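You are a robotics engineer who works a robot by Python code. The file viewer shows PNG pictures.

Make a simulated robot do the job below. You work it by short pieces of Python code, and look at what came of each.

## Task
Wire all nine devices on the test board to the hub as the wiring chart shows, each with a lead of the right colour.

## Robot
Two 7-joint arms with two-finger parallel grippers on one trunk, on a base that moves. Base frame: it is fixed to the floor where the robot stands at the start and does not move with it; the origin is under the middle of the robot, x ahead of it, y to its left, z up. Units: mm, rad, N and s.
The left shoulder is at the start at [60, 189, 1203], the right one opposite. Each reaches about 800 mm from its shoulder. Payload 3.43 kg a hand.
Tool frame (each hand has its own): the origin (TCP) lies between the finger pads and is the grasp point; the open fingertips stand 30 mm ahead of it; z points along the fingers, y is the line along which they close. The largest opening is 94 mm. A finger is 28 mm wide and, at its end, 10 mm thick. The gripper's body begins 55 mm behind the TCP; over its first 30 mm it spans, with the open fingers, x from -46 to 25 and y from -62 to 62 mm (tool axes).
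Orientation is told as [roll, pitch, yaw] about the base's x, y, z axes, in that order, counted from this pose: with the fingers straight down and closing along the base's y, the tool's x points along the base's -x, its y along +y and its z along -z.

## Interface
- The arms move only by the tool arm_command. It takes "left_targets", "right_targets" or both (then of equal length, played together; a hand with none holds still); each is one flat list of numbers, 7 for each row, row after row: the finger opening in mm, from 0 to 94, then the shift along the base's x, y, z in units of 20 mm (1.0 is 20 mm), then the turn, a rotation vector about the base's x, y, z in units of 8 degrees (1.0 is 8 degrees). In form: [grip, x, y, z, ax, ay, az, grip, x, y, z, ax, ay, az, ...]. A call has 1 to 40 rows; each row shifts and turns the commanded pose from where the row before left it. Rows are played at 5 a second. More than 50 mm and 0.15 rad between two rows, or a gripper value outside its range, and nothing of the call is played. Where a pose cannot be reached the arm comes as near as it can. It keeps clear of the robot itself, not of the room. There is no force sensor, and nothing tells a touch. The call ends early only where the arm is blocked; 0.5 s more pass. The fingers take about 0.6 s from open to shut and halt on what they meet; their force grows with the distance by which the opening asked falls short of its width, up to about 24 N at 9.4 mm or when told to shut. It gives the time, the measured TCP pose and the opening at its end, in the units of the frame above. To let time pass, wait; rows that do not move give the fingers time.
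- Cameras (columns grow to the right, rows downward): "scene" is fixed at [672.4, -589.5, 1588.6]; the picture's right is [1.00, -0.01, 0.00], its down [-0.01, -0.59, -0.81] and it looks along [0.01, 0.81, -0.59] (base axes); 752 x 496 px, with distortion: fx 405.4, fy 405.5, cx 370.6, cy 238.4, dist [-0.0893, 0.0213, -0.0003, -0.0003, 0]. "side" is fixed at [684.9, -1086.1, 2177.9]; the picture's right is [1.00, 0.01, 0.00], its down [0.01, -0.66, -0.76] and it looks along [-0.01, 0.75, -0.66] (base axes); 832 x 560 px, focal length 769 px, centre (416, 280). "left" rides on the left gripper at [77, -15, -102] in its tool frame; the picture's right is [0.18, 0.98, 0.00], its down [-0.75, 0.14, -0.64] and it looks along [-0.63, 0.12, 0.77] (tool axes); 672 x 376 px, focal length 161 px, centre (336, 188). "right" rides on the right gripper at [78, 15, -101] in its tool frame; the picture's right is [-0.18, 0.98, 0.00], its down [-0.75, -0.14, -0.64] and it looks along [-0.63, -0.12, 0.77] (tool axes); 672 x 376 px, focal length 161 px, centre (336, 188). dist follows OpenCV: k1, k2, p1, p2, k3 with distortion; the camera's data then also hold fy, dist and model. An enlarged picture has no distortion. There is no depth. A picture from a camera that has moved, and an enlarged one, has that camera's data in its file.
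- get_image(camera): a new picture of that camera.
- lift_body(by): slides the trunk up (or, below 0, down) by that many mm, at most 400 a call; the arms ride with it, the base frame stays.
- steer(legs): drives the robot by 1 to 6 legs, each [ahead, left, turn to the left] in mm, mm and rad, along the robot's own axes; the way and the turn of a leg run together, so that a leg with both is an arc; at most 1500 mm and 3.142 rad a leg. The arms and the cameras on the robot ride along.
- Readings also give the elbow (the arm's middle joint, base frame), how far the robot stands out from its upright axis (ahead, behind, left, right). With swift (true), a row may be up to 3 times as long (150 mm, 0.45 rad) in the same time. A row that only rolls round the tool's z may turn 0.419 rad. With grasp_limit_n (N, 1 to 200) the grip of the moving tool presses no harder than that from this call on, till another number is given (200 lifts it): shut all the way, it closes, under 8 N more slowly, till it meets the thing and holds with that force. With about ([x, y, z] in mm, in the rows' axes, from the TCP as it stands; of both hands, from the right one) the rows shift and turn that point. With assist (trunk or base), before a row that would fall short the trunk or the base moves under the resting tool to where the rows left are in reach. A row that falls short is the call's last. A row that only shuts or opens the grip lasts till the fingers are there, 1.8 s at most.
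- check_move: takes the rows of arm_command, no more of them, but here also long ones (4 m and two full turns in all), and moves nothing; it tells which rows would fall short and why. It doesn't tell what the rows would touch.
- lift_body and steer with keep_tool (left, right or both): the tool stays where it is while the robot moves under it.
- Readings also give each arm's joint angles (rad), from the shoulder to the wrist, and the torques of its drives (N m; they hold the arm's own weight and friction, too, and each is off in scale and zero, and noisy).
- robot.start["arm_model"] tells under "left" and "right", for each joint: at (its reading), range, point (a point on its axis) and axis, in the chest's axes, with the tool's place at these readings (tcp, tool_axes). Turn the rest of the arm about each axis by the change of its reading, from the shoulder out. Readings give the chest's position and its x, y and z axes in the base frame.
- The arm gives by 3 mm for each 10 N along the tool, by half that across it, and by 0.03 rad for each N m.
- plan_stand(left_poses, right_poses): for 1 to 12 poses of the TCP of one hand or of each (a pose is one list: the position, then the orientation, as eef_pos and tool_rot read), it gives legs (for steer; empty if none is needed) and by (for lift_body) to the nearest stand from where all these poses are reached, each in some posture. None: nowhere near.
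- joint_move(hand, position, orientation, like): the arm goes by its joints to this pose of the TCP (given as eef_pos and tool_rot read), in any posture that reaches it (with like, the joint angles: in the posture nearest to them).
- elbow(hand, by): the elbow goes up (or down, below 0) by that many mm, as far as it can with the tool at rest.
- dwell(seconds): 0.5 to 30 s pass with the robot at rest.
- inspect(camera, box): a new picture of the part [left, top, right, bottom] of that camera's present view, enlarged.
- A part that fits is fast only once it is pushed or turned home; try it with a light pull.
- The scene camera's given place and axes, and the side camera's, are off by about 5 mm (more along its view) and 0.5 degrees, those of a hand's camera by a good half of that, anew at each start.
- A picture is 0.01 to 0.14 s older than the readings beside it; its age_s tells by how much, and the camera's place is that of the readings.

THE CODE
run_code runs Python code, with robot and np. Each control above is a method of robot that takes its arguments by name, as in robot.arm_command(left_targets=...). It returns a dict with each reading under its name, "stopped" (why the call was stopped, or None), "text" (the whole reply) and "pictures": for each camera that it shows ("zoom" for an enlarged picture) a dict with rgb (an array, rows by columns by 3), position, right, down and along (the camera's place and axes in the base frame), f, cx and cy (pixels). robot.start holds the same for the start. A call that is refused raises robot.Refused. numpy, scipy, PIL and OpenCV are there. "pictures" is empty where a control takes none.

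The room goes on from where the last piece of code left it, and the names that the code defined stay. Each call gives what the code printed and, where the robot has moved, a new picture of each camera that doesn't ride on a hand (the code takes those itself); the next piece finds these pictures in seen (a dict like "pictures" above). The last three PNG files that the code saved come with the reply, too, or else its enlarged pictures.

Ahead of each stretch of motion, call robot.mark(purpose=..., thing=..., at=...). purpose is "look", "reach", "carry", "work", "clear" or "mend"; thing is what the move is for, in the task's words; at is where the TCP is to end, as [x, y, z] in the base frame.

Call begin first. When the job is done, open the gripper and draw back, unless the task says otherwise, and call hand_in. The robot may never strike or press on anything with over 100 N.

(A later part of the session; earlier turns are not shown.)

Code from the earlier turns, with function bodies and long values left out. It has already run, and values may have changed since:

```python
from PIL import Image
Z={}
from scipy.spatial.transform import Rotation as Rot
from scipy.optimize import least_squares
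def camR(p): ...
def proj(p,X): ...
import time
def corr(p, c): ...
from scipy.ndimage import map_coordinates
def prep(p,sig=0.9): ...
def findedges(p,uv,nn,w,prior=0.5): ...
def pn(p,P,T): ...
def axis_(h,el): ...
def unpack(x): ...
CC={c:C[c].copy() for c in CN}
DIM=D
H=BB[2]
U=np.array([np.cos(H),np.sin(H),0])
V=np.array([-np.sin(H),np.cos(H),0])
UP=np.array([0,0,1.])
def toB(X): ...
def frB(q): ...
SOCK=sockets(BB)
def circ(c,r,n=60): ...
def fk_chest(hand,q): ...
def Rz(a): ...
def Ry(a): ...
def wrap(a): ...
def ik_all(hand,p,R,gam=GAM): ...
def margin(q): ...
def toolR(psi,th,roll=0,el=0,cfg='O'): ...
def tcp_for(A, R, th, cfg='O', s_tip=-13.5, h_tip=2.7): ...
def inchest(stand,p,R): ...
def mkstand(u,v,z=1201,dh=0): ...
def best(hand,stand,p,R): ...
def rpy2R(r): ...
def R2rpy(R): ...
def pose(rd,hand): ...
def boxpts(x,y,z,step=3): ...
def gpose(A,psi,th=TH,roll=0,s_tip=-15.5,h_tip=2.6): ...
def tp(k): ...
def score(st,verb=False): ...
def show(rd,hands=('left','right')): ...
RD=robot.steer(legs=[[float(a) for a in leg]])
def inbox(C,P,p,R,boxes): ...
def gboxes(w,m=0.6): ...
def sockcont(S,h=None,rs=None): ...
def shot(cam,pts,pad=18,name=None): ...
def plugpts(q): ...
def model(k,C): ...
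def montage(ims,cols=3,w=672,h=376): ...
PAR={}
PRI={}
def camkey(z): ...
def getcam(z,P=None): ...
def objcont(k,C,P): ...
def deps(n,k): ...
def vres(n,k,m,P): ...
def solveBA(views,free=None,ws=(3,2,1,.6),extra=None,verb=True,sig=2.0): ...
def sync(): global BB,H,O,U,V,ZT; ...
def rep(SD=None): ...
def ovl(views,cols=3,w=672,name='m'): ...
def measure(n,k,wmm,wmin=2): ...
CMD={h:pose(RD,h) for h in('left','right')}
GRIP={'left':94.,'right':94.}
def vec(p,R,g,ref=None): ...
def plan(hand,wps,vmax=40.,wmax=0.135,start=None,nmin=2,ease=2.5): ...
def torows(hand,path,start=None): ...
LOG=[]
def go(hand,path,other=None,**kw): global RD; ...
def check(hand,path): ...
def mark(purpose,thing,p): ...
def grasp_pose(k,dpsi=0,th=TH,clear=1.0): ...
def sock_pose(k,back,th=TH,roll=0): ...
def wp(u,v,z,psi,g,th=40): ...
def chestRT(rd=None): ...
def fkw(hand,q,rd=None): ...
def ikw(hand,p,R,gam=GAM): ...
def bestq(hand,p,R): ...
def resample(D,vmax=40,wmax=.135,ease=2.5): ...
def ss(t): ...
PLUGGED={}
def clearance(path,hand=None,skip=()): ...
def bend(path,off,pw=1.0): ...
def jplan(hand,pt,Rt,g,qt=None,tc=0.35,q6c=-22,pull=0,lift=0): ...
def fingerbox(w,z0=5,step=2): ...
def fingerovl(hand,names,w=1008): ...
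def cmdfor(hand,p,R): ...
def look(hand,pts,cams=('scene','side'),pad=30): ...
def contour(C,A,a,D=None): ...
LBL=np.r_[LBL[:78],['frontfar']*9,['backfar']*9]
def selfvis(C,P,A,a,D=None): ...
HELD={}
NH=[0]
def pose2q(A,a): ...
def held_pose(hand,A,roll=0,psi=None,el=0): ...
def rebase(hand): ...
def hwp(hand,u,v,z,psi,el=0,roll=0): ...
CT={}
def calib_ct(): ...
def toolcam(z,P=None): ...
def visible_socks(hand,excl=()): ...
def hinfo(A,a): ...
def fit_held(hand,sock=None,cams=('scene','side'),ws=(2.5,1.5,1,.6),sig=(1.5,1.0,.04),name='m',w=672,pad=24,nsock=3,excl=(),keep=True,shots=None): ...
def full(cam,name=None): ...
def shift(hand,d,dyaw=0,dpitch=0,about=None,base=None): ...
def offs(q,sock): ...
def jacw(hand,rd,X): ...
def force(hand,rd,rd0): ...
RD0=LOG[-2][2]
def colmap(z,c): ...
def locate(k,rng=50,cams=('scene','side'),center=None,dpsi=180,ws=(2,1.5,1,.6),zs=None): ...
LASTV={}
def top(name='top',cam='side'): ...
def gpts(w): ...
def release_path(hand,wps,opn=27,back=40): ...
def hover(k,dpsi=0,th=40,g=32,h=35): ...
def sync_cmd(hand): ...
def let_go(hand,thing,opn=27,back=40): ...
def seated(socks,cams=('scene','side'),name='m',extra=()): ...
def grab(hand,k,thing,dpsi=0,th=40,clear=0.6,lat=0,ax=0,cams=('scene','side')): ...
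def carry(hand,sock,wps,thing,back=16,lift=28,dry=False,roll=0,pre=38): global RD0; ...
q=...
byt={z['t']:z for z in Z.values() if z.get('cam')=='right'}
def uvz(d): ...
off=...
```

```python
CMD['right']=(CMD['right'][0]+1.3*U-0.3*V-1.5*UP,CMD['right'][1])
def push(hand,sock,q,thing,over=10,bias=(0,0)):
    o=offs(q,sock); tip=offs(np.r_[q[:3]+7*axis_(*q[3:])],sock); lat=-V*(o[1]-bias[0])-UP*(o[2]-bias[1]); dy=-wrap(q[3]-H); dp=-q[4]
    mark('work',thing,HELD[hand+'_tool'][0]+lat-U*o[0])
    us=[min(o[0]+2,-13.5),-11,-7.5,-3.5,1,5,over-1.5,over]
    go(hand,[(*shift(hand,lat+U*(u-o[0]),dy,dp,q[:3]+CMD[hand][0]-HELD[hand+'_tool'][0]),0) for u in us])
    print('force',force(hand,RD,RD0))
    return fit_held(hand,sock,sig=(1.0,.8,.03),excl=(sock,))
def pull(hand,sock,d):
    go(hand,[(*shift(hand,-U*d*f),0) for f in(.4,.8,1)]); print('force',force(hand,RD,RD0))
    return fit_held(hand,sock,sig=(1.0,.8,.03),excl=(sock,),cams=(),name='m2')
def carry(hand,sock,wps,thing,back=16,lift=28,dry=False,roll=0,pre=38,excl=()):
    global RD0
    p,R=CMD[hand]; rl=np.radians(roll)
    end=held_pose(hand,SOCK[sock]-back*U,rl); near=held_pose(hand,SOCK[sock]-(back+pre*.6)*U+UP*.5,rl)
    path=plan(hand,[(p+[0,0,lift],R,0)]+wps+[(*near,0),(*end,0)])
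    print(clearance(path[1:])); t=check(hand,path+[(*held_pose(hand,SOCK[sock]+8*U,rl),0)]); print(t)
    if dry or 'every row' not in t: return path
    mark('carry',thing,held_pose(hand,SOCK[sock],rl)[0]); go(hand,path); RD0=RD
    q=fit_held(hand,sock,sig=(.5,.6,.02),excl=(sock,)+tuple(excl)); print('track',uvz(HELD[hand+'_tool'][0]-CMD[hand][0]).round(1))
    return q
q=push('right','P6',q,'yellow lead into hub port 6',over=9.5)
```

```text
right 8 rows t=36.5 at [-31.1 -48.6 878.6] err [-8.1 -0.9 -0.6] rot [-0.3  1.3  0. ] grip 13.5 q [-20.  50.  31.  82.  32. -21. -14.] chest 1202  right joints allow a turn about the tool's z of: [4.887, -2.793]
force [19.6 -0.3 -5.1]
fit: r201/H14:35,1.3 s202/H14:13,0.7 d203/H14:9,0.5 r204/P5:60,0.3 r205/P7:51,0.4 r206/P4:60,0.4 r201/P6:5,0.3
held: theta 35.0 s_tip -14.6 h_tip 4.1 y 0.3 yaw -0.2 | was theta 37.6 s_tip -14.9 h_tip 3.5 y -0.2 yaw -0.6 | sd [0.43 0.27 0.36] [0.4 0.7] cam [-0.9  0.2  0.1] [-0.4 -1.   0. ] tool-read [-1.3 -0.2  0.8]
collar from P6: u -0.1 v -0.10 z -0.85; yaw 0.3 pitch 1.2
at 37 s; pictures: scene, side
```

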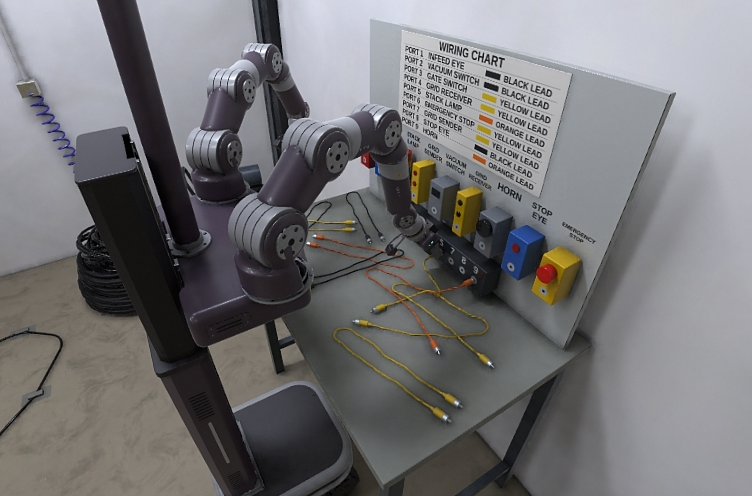

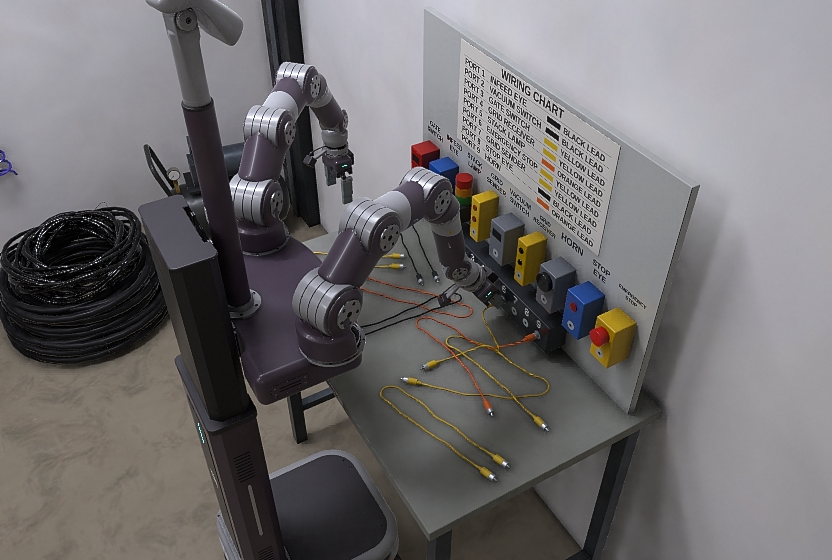

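```python
q=pull('right','P6',12)
if offs(q,'P6')[0]>-1.8:
    PLUGGED['P6']='Y3b'
    let_go('right','yellow lead')
    vs=locate('Y3a',45)
    seated(['P9','P6'],extra=vs); top()
```

```text
right 3 rows t=37.4 at [-31.7 -48.5 878.2] err [ 3.4 -0.8 -1. ] rot [ 0.3  0.3 -0.1] grip 13.5 q [-21.  49.  32.  83.  31. -24. -12.] chest 1203  right joints allow a turn about the tool's z of: [4.538, -2.793]
force [-2.2  1.4  0.9]
fit: r207/H15:36,0.6 r208/P5:60,0.3 r209/P7:52,0.4 r210/P4:60,0.5 r207/P6:5,0.2
held: theta 34.3 s_tip -14.6 h_tip 4.1 y 0.4 yaw -0.1 | was theta 35.0 s_tip -14.6 h_tip 4.1 y 0.3 yaw -0.2 | sd [0.65 0.36 0.37] [0.4 0.7] cam [-0.5  0.8 -0. ] [-1.2 -0.2 -1.5] tool-read [-1.4 -0.3  0.8]
collar from P6: u -0.1 v 0.01 z -0.36; yaw 0.3 pitch 3.1
right 4 rows t=38.9 at [-59.6 -49.6 910.2] err [-0.2 -1.7 -0.7] rot [ 0.2  0.3 -0.2] grip 27.6 q [-22.  41.  35.  91.  30. -25. -10.] chest 1202  right joints allow a turn about the tool's z of: [4.363, -2.793]
fit: 
Y3a score 19.0 [-125.9 -400.8  804.6] [-85.4   0.3] moved 13.6
fit: s213/S_P9:73,0.5 d214/S_P9:70,0.4
P9 collar offset [ 0.1 -0.1 -0.1] yaw,pitch [-2.   1.7]
fit: s215/S_P6:53,0.4 d216/S_P6:48,0.3
P6 collar offset [-0.  -0.3 -0.2] yaw,pitch [1.4 2.3]
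at 39 s; pictures: scene, side, top.png
```

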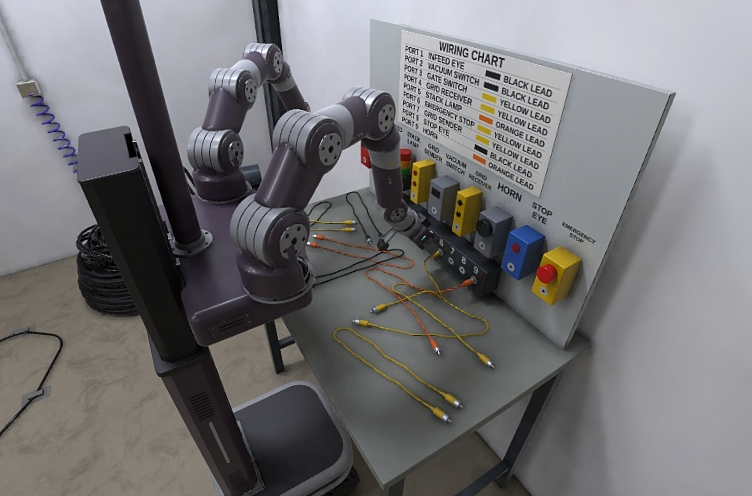

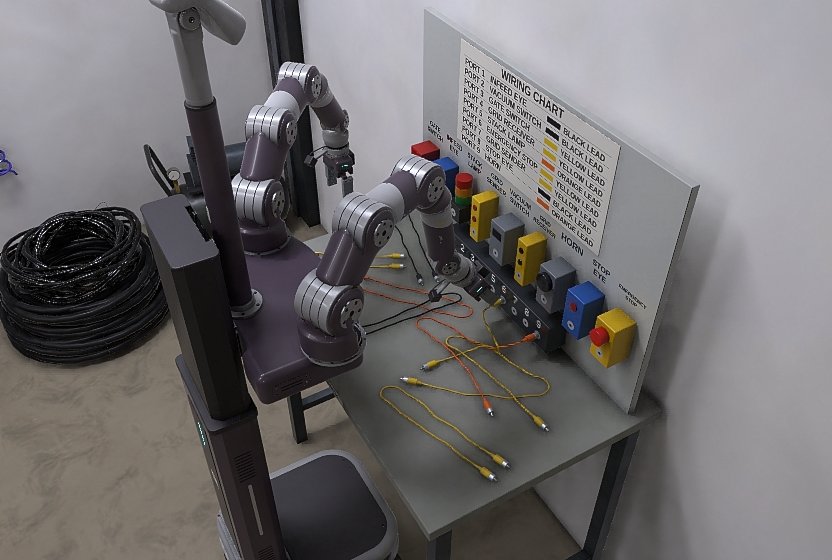

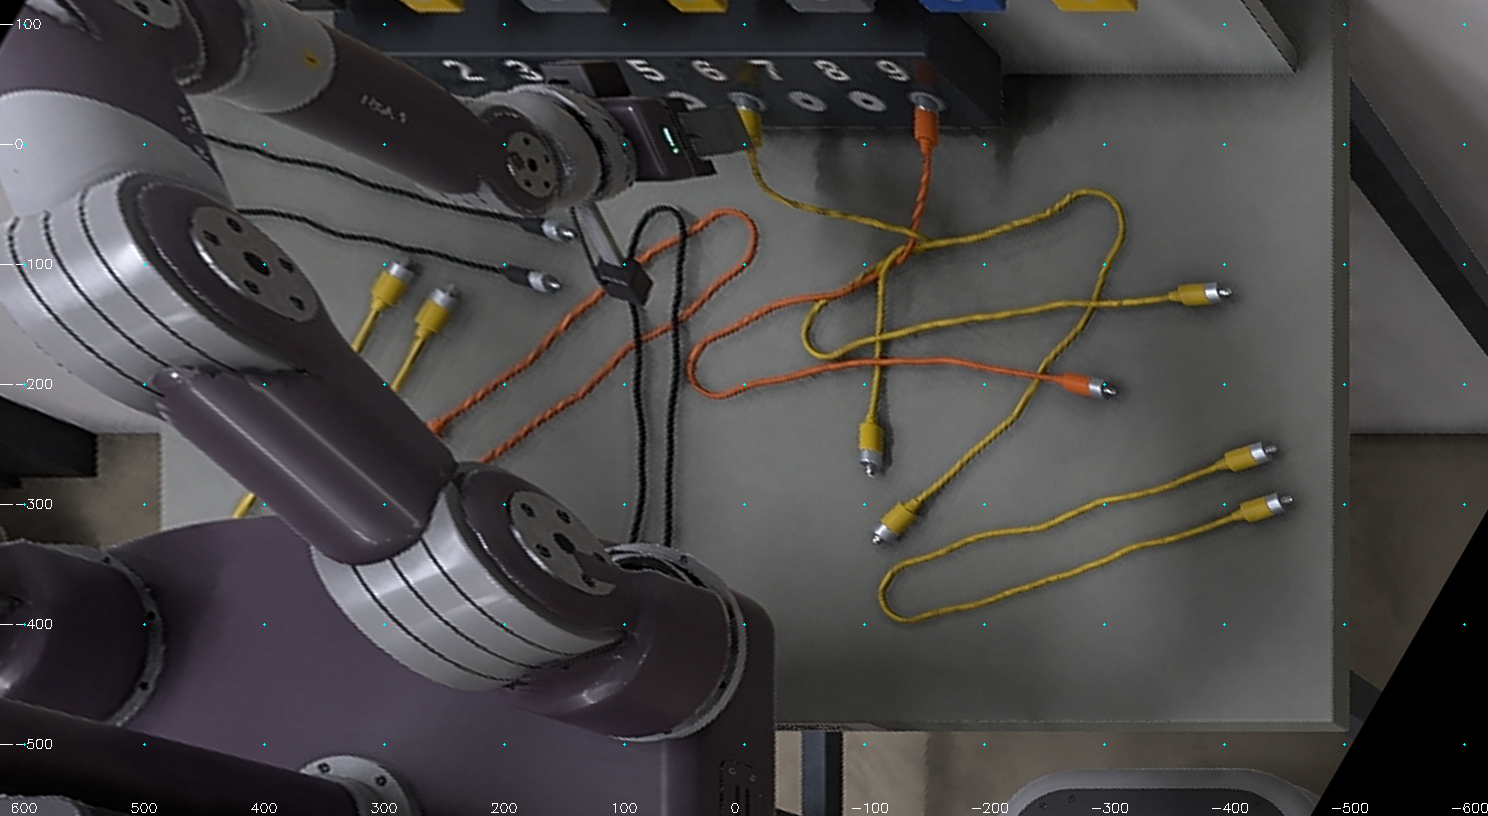

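View /workdir/runs/start0/m.png

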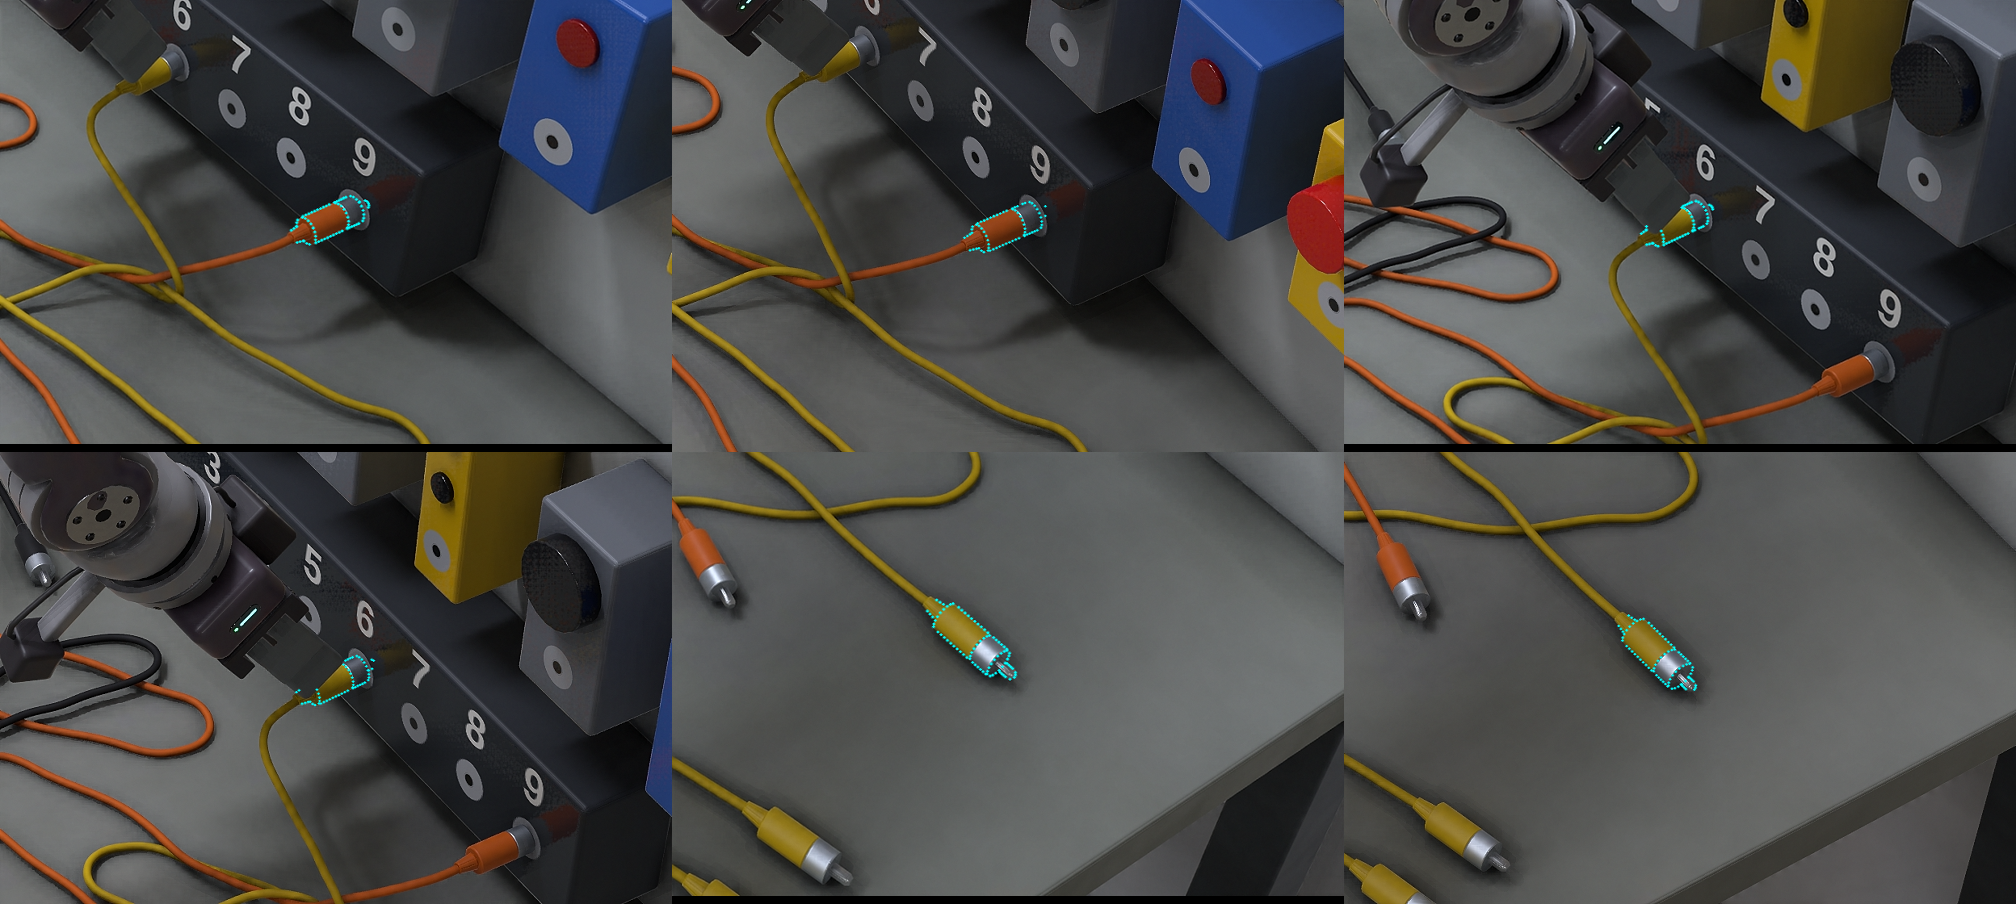

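```python
def reach(hand,k,wps,thing,dpsi=0,th=40,g=32,h=35,dry=False,then=None,cams=('scene','side'),rng=12):
    hv=hover(k,dpsi,th,g,h); path=plan(hand,wps+[hv]); pg,Rg=grasp_pose(k,np.radians(dpsi),np.radians(th))
    print(clearance(path[1:]+[(pg+[0,0,3],Rg,g)])); t=check(hand,path+[(pg,Rg,g)]); print(t)
    if dry or 'every row' not in t: return path
    mark('reach',thing,pg); go(hand,path)
    vs=locate(k,rng,cams=(hand,)+tuple(cams),dpsi=24); ovl(vs); print('track',uvz(toolcam(Z[vs[0][0]])[0]-CMD[hand][0]).round(1))
reach('right','Y3a',[wp(-100,-190,925,-35,30,40)],'yellow lead',th=43)
```

```text
finger-table 4@13; finger-plugP6 28@0; body-table 33@13; finger-hub 36@0; finger-plugP9 48@4; of 14
every row is in reach
right 14 rows t=42.2 at [-128.5 -363.8  865. ] err [0.2 1.2 0.5] rot [ 0.3 -0.2  0. ] grip 31.5 q [  6.  57.  25.  86.  92. -42. -16.] chest 1202  right joints allow a turn about the tool's z of: [3.84, -2.793]
fit: r217/Y3a_119:62,1.5
Y3a score 14.3 [-125.5 -400.6  804.2] [-85.8   1. ] moved 0.6
track [0.1 1.4 0.7]
at 42 s; pictures: scene, side
```

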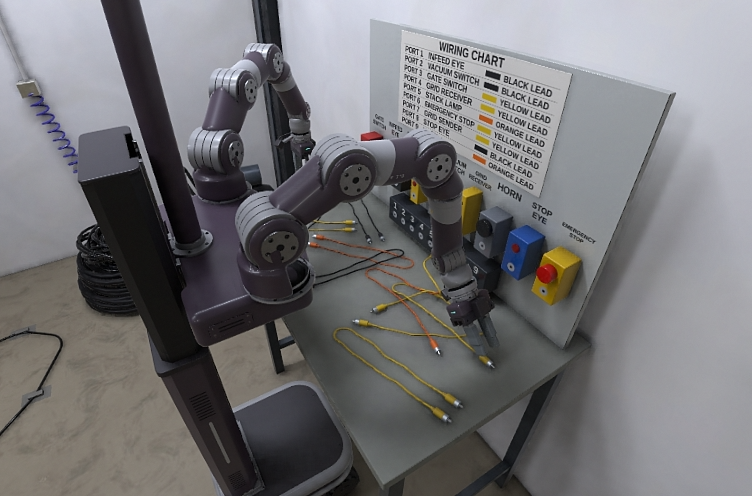

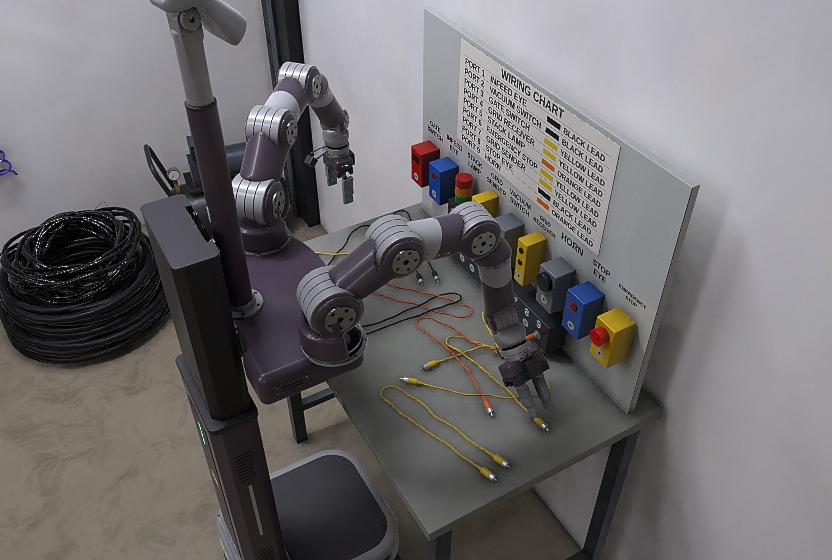

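View /workdir/runs/start0/m.png

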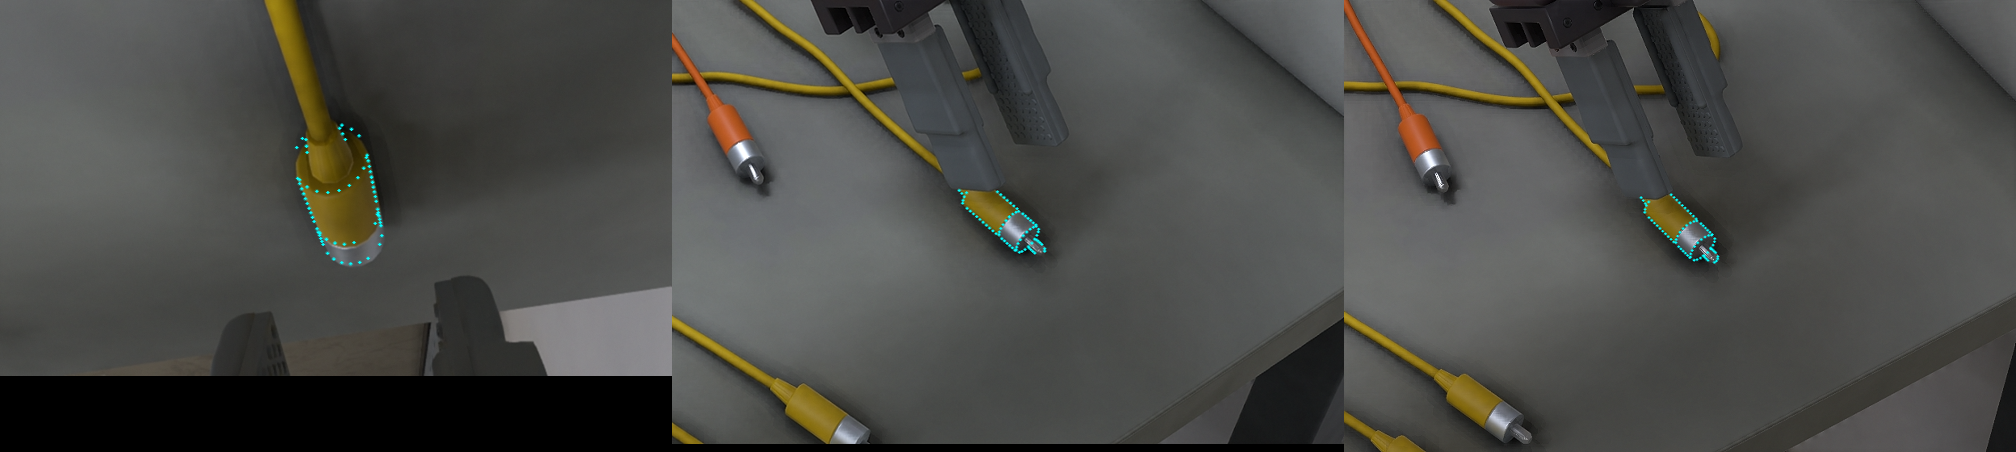

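```python
q=grab('right','Y3a','yellow lead',0,43,clear=0.2,ax=-0.5)
if 13<RD['right_grip_width']<15.5:
    q=carry('right','D9',[hwp('right',-105,-392,905,-42)],'yellow lead to the emergency stop')
```

```text
correction [  0.5  -0.7 -36.5]
right 5 rows t=43.9 at [-126.  -365.9  830.4] err [ 2.2 -0.2  2.4] rot [-0.  -0.4 -0.1] grip 13.8 q [  6.  64.  25.  81.  92. -42. -15.] chest 1202  right joints allow a turn about the tool's z of: [3.84, -2.793]
fit: r221/H16:26,1.4 s222/H16:39,0.5 d223/H16:43,0.3
held: theta 41.7 s_tip -13.9 h_tip 6.1 y -0.1 yaw 0.2 | was theta 42.2 s_tip -14.5 h_tip 6.3 y -0.0 yaw 0.0 | sd [0.19 0.36 0.46] [0.4 0.5] cam [ 0.3  0.2 -0. ] [-0.3  0.4  0.1] tool-read [-0.3  0.4  2. ]
finger-estop 14@14; finger-dev9 16@14; finger-table 29@0; body-estop 46@14; finger-dev8 51@14; of 15
every row is in reach
right 16 rows t=48.9 at [ -48.3 -393.2 1000.3] err [ 1.5 -1.4  0.6] rot [ 0.3 -0.  -0.1] grip 13.8 q [ 32.  37.  20.  98. -59. -24.  32.] chest 1203  right joints allow a turn about the tool's z of: [2.443, -4.712]
fit: r224/H17:25,0.8 s225/H17:6,1.1 d226/H17:0,-1.0 r227/D8:60,0.3 r228/D7:59,0.7 r229/P8:57,0.5 r224/D9:8,0.2
held: theta 41.7 s_tip -14.0 h_tip 6.0 y 0.0 yaw 0.0 | was theta 41.7 s_tip -13.9 h_tip 6.1 y -0.1 yaw 0.2 | sd [0.46 0.34 0.29] [0.4 0.6] cam [-1.2  0.2 -0.1] [ 1.  -0.8 -2.3] tool-read [-1.5 -0.7  0.5]
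collar from D9: u -16.0 v -2.08 z 1.10; yaw -0.4 pitch -0.2
track [ 0.  -2.1  1.1]
at 49 s; pictures: scene, side
```

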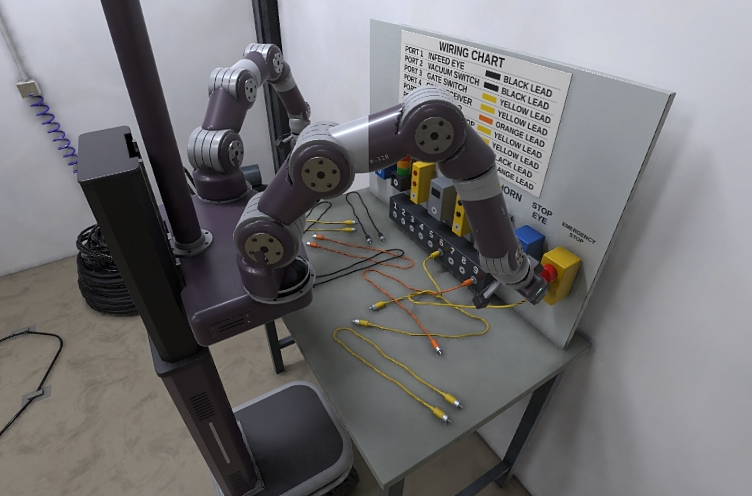

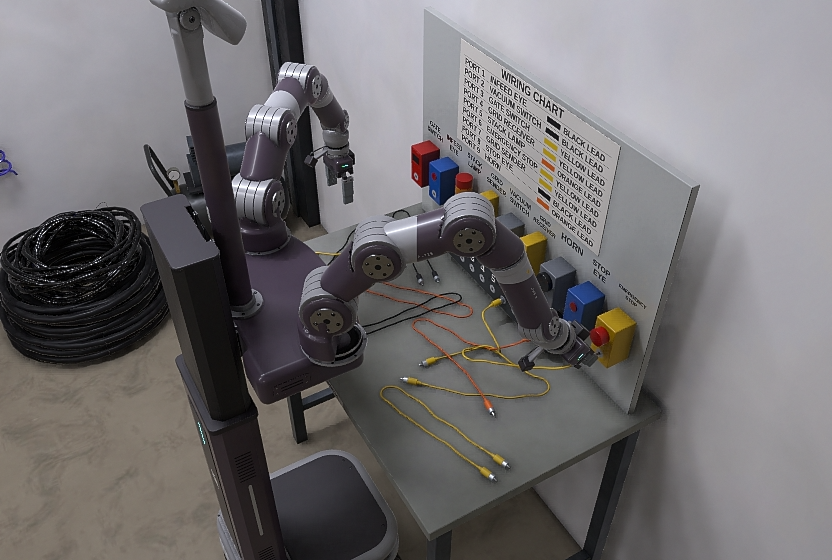

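View /workdir/runs/start0/m.png

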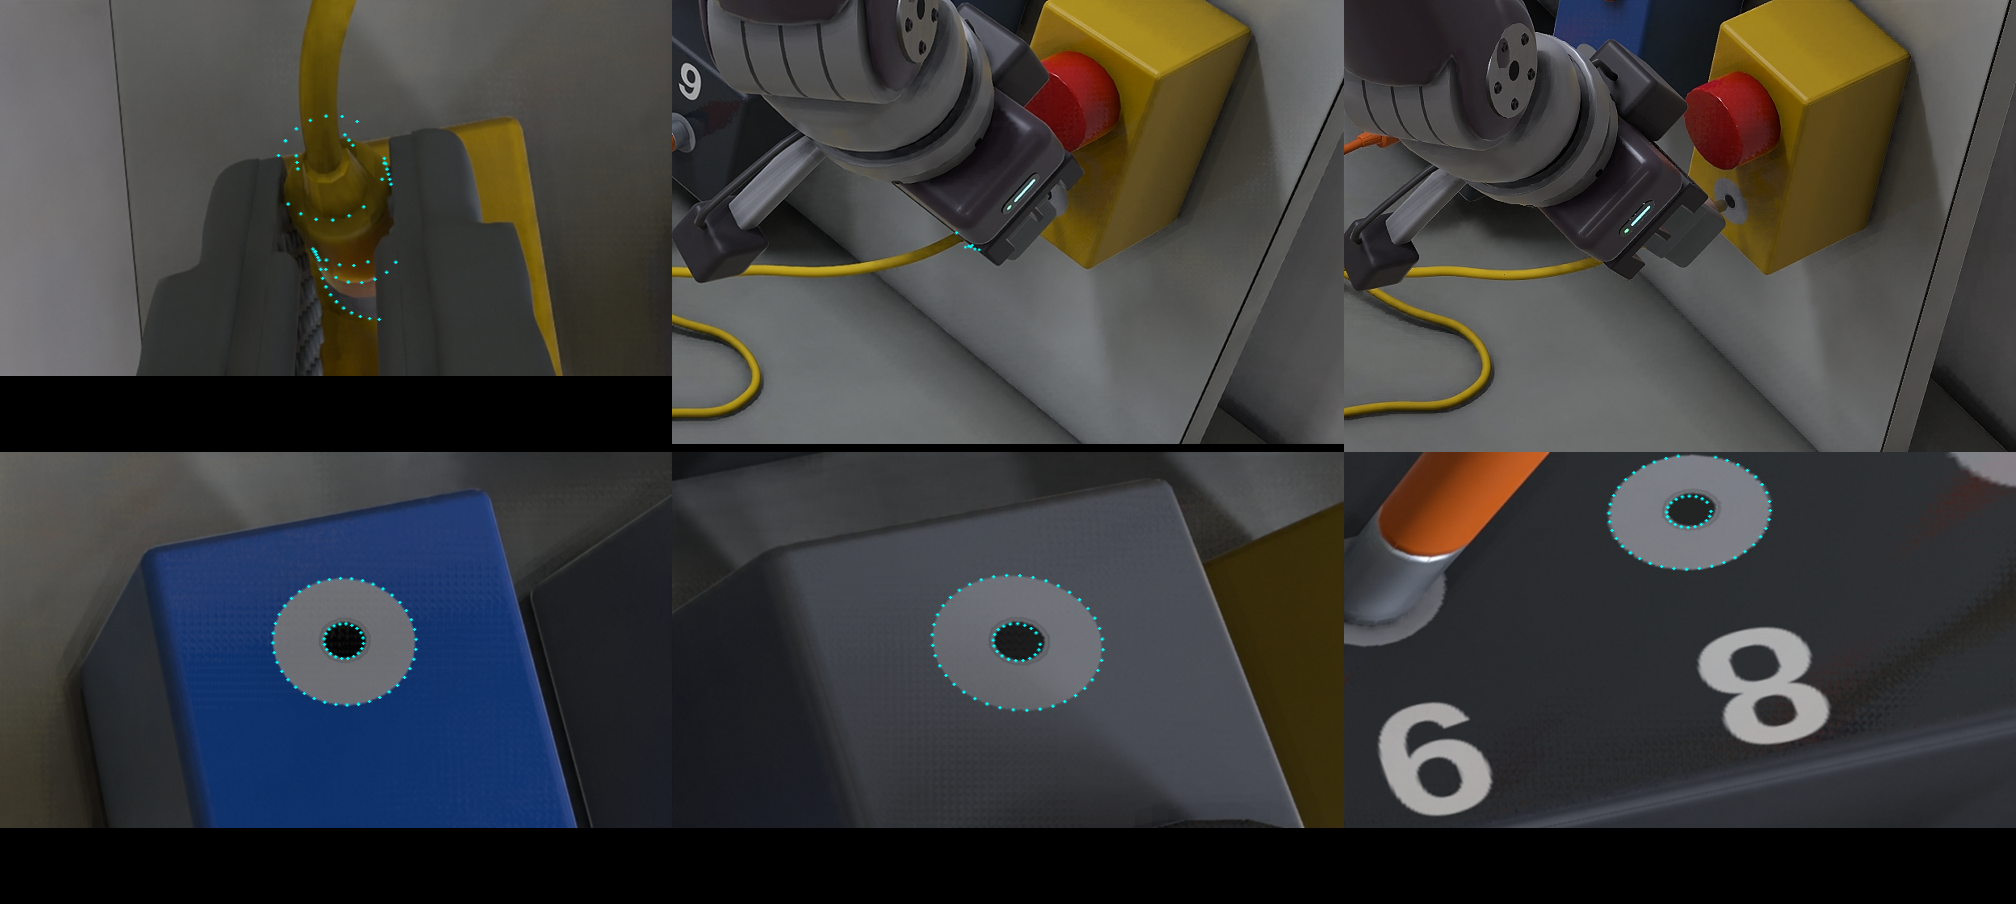

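```python
def gboxes(w,m=0.5):
    h=w/2; B=[]
    for s in(1,-1):
        for x0,x1,y0,y1,z0,z1 in[(-14,14,h,h+10,-45,30),(-14.5,14.5,h,h+15.5,-50,7),(9,14.5,h-2.6,h,-40,6),(-14.5,-9,h-2.6,h,-40,6)]:
            ys=sorted([s*(y0-m),s*(y1+m)]); B.append(([x0-m,ys[0],z0],[x1+m,ys[1],z1+m]))
    B.append(([-25,-51,-100],[25.5,51,-54])); B.append(([-46,-20,-105],[-25,20,-60])); B.append(([-38,-38,-240],[38,38,-100]))
    return B
def visw(n,k,c,P,PP=None):
    PP=PP or PAR; z=Z[n]; C=c['position']; wt=np.ones(len(P))
    if k not in SOCK: wt*=selfvis(C,P,PP[k][:3],axis_(*PP[k][3:5]))*np.where(LBL=='pin',0.15,np.where(LBL=='tip',0.4,1))
    for h in('left','right'):
        g=z['rd'][h+'_grip_width']; ps=toolcam(z) if z['cam']==h and h in CT else pose(z['rd'],h)
        wt*=~inbox(C,P,*ps,gboxes(14.8 if 12<g<15 else g,0.5 if z['cam']==h else 1.2))
    for kk in z.get('occ',[]):
        if kk!=k: wt*=selfvis(C,P,PP[kk][:3],axis_(*PP[kk][3:5]),dict(DIM,rb=8.2))
    return wt
def measure(n,k,wmm,wmin=2):
    z=Z[n]; c=getcam(z); C=c['position']; P,T=objcont(k,C,PAR); uv,nn=pn(c,P,T)
    scale=c['f']/((P.mean(0)-C)@camR(c)[2])
    off,st=findedges(z,uv,nn,float(np.clip(np.ceil(wmm*scale),wmin,25)))
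    return uv+off[:,None]*nn,nn,np.clip(st/15,0,1)*visw(n,k,c,P)
def mkheld(th,s,h,y=0):
    a=np.array([-np.cos(th),0,np.sin(th)]); upl=np.array([-np.sin(th),0,-np.cos(th)]); return np.array([0,y,30.])-s*a-h*upl,a
def unheld(A,a):
    th=np.arctan2(a[2],-a[0]); upl=np.array([-np.sin(th),0,-np.cos(th)]); tip=np.array([0,0,30.])-A; return th,tip@a,tip@upl
def coarse(z,hand,dth=(-8,8),dh=(-5,5)):
    c=getcam(z); p,R=toolcam(z); th0,s0,h0=unheld(*HELD[hand]); g=prep(z); out=[]
    B=gboxes(14.8)
    for th in th0+np.radians(np.arange(dth[0],dth[1]+.1,1.0)):
        for h in h0+np.arange(dh[0],dh[1]+.01,0.25):
            A,a=mkheld(th,s0,h+9*np.sin(th-th0)*0); A=R@A+p; a=R@a; P,T,_=contour(c['position'],A,a); uv,nn=pn(c,P,T)
            w=selfvis(c['position'],P,A,a)*~inbox(c['position'],P,p,R,B)*np.where(LBL=='band',3,np.where((LBL=='backfar')|(LBL=='front'),1.5,np.where((LBL=='pin')|(LBL=='tip'),0,0.6)))
            d=[np.stack([map_coordinates(g[...,ch],(uv+sg*1.5*nn).T[::-1],order=1,mode='nearest') for ch in range(3)],-1) for sg in(1,-1)]
            out.append(((np.sqrt(np.linalg.norm(d[0]-d[1],axis=1))*w).sum()/(w.sum()+5)-0.002*np.degrees(th-th0)**2,th,h))
    out.sort(reverse=True); return out[0],s0
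def fit_held(hand,sock=None,cams=('scene','side'),ws=(1,.7,.5,.5),sig=(1.5,1.0,.04),name='m',w=672,pad=24,nsock=3,excl=(),keep=True,shots=None,crs=True):
    Al,al=HELD[hand]; NH[0]+=1; k='H%d'%NH[0]; vs=[]
    p,R=pose(shots[0]['rd'] if shots else RD,hand); pts=plugpts(pose2q(R@Al+p,R@al))
    zs=shots or [shot(c,pts,pad) for c in (hand,)+tuple(cams)]; zh=zs[0]; ck=camkey(zh)
    PAR[ck]=np.zeros(6); PRI[ck]=(np.zeros(6),np.array([1.,1,1,.002,.002,.002])); sv=[]
    if sock:
        for s in visible_socks(hand,excl)[:nsock]:
            z=shot(hand,sockcont(SOCK[s])[0]); z['occ']=[k]; sv.append((z['name'],s))
    was=(Al,al)
    if crs:
        (sc_,th,h),s0=coarse(zh,hand); Al,al=mkheld(th,s0,h); print('coarse %.2f theta %.1f h %.2f'%(sc_,np.degrees(th),h))
    p,R=toolcam(zh); PAR[k]=pose2q(R@Al+p,R@al)
    for z in zs: z['occ']=[k]; vs.append((z['name'],k))
    upl=np.cross(al,[0,1,0]); pm,Rm=pose(zh['rd'],hand)
    def rdg(P): return (toolcam(zh,P)[0]-pm)/1.0
    def pri(P):
        p,R=toolcam(zh,P); A=R.T@(P[k][:3]-p); a=R.T@axis_(*P[k][3:]); m=A-24.5*a; m0=Al-24.5*al
        return np.array([m[1]/0.5,a[1]/0.012,(m-m0)@al/sig[0],(m-m0)@upl/0.5,a@upl/0.025])
    if sv:
        solveBA(sv,free=[ck],ws=(3,2,1,.6),extra=[(rdg,[ck])],verb=False); p,R=toolcam(zh); PAR[k]=pose2q(R@Al+p,R@al)
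        if sock not in PLUGGED: sv.append((zh['name'],sock))
    elif len(vs)>1:
        solveBA(vs[1:],free=[k,ck],ws=(3,2,1),extra=[(pri,[k,ck]),(rdg,[ck])],verb=False)
    SD=solveBA(vs+sv,free=[k,ck],ws=ws,extra=[(pri,[k,ck]),(rdg,[ck])],verb=2)
    p,R=toolcam(zh); q=PAR[k]; A=R.T@(q[:3]-p); a=R.T@axis_(*q[3:])
    print('held:',hinfo(A,a),'| was',hinfo(*was),'| sd',SD[k][:3].round(2),np.degrees(SD[k][3:]).round(1),'cam',PAR[ck][:3].round(1),(PAR[ck][3:]*1e3).round(1),'tool-read',uvz(p-pm).round(1))
    if sock: print('collar from %s: u %.1f v %.2f z %.2f; yaw %.1f pitch %.1f'%(sock,*offs(q,sock),np.degrees(wrap(q[3]-H)),np.degrees(q[4])))
    if keep: HELD[hand]=(A,a)
    HELD[hand+'_k']=k; HELD[hand+'_vs']=vs; HELD[hand+'_sv']=sv; HELD[hand+'_tool']=(p,R)
    ovl(vs+sv,w=w,name=name); return q
t0=time.time(); q=fit_held('right',shots=[Z['r221'],Z['s222'],Z['d223']],name='m2',sig=(2,1,1)); print(toB(q[:3]),np.degrees(q[4]),time.time()-t0)
q=fit_held('right','D9',sig=(.5,.6,.02),excl=('D9',))
a=np.array(Image.open('m2.png')); b=np.array(Image.open('m.png')); Image.fromarray(np.vstack([a,b[:452]])).save('m.png')
```

```text
coarse 4.46 theta 41.7 h 3.74
fit: r221/H18:44,0.5 s222/H18:38,0.3 d223/H18:41,0.3
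held: theta 41.4 s_tip -14.4 h_tip 3.8 y 0.2 yaw -0.3 | was theta 41.7 s_tip -14.0 h_tip 6.0 y 0.0 yaw 0.0 | sd [0.21 0.44 0.57] [0.3 0.5] cam [-0.5 -1.   0.3] [ 0.6 -0.4 -0.1] tool-read [-0.9  0.3  0.5]
[-124.295 -400.532  805.714] 1.7765209659148717 2.257097005844116
coarse 4.88 theta 43.4 h 3.26
fit: r230/H19:44,0.9 s231/H19:1,1.9 d232/H19:2,1.2 r233/D8:60,0.4 r234/D7:60,0.7 r235/P8:56,0.4 r230/D9:6,0.4
held: theta 42.7 s_tip -14.4 h_tip 3.3 y 0.2 yaw -0.5 | was theta 41.4 s_tip -14.4 h_tip 3.8 y 0.2 yaw -0.3 | sd [0.49 0.34 0.29] [0.4 0.5] cam [-1.3  0.3  0.1] [ 1.1  0.  -2.5] tool-read [-1.3 -0.7  0.5]
collar from D9: u -15.4 v -1.87 z 3.55; yaw -0.9 pitch -1.2
at 49 s; pictures: none, as the robot has not moved
```

View /workdir/runs/start0/m.png

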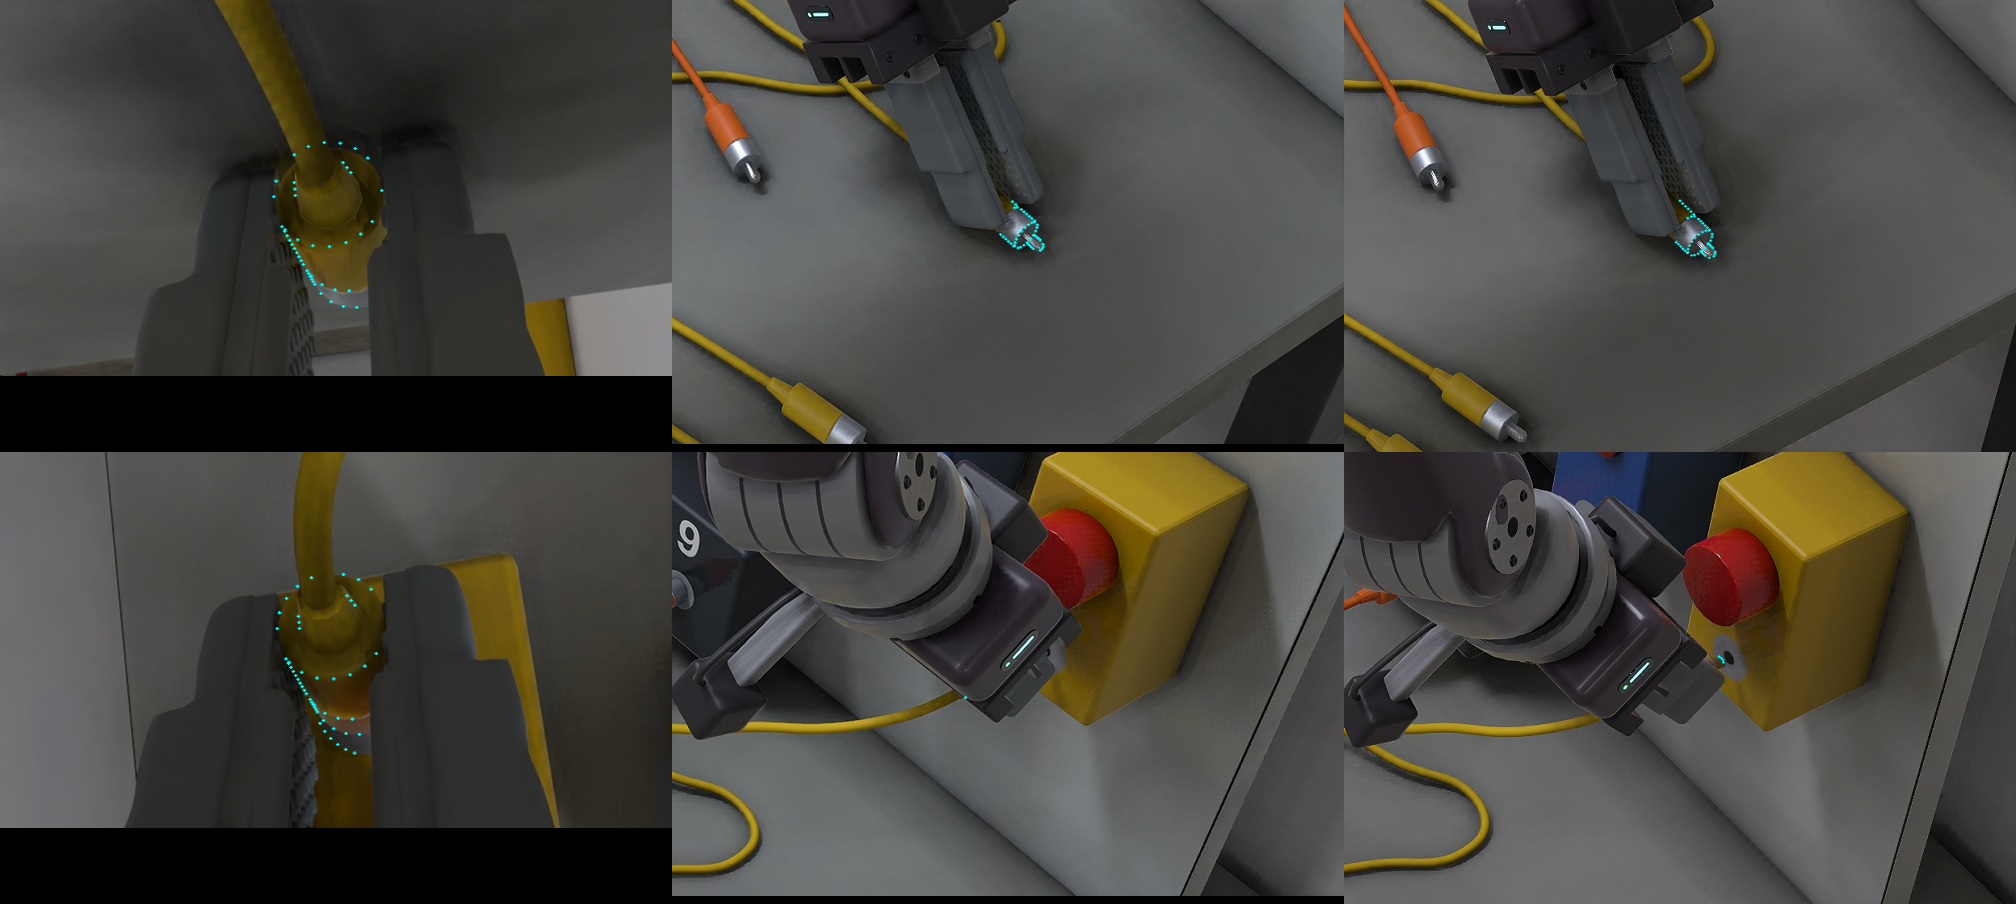

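```python
z=Z['se']; c=corr(z,CC['scene']); d9=toB(SOCK['D9'])
pts=np.array([(593,500),(620,436),(690,420),(750,465),(790,540),(780,605),(725,636),(650,605)])/2
back=np.array([(750,377),(820,400),(865,460),(878,515)])/2
def f(x):
    a=proj(c,circ(d9+[-x[0],0,x[1]],x[2],720)); b=proj(c,circ(d9+[0,0,x[1]],x[2],720))
    return np.r_[[np.linalg.norm(a-q,axis=1).min() for q in pts],[np.linalg.norm(b-q,axis=1).min() for q in back]]
s=least_squares(f,[20,57,18],diff_step=1e-2); print(s.x,s.fun.round(1))
pe,Re=held_pose('right',SOCK['D9']); G=np.vstack([boxpts((-15,15),(4.8,23),(-55,7),1),boxpts((-14,14),(7.4,17.4),(5,30),1),boxpts((-25,25),(-51,51),(-100,-55),2)]); X=toB(G@Re.T+pe)-d9
print('gap',np.hypot(np.maximum(-s.x[0]-X[:,0],0),np.maximum(np.hypot(X[:,1],X[:,2]-s.x[1])-s.x[2],0)).min())
```

```text
[20.763 55.958 18.647] [0.6 2.1 1.4 0.6 0.2 0.6 0.3 0.5 0.7 1.9 0.7 0.2]
gap 3.782666101606252
at 49 s; pictures: none, as the robot has not moved
```

```python
def push(hand,sock,q,thing,over=10,bias=(0,0),pitch=0.5,excl=()):
    o=offs(q,sock); lat=-V*(o[1]-bias[0])-UP*(o[2]-bias[1]); dy=-wrap(q[3]-H); dp=np.radians(pitch)-q[4]
    mark('work',thing,HELD[hand+'_tool'][0]+lat-U*o[0])
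    us=[min(o[0]+2,-13.5),-11,-7.5,-3.5,1,5,over-1.5,over]
    go(hand,[(*shift(hand,lat+U*(u-o[0]),dy,dp,q[:3]+CMD[hand][0]-HELD[hand+'_tool'][0]),0) for u in us])
    print('force',force(hand,RD,RD0))
    return fit_held(hand,sock,sig=(1.0,.8,.03),excl=(sock,)+tuple(excl))
q=push('right','D9',q,'yellow lead into the emergency stop socket',over=9.5,bias=(-0.3,0),pitch=1.5)
```

```text
right 8 rows t=50.7 at [ -35.6 -391.3  995.4] err [-9.5 -0.6  0.8] rot [-0.1  1.2 -0.3] grip 13.8 q [ 31.  41.  20.  95. -59. -25.  33.] chest 1205  right joints allow a turn about the tool's z of: [2.443, -4.712]
force [22.2 -0.4 -6.1]
coarse 4.91 theta 39.7 h 3.52
fit: r236/H20:43,0.3 s237/H20:0,-1.0 d238/H20:4,1.6 r239/D8:60,0.5 r240/D7:60,0.7 r236/D9:5,0.1
held: theta 39.4 s_tip -14.4 h_tip 3.5 y 0.3 yaw -0.1 | was theta 42.7 s_tip -14.4 h_tip 3.3 y 0.2 yaw -0.5 | sd [0.64 0.43 0.29] [0.3 0.6] cam [-0.9  0.2  0.4] [ 0.1  0.5 -0.1] tool-read [-0.9 -1.3  0.4]
collar from D9: u -1.4 v 0.00 z 0.13; yaw 0.2 pitch 3.8
at 51 s; pictures: scene, side
```

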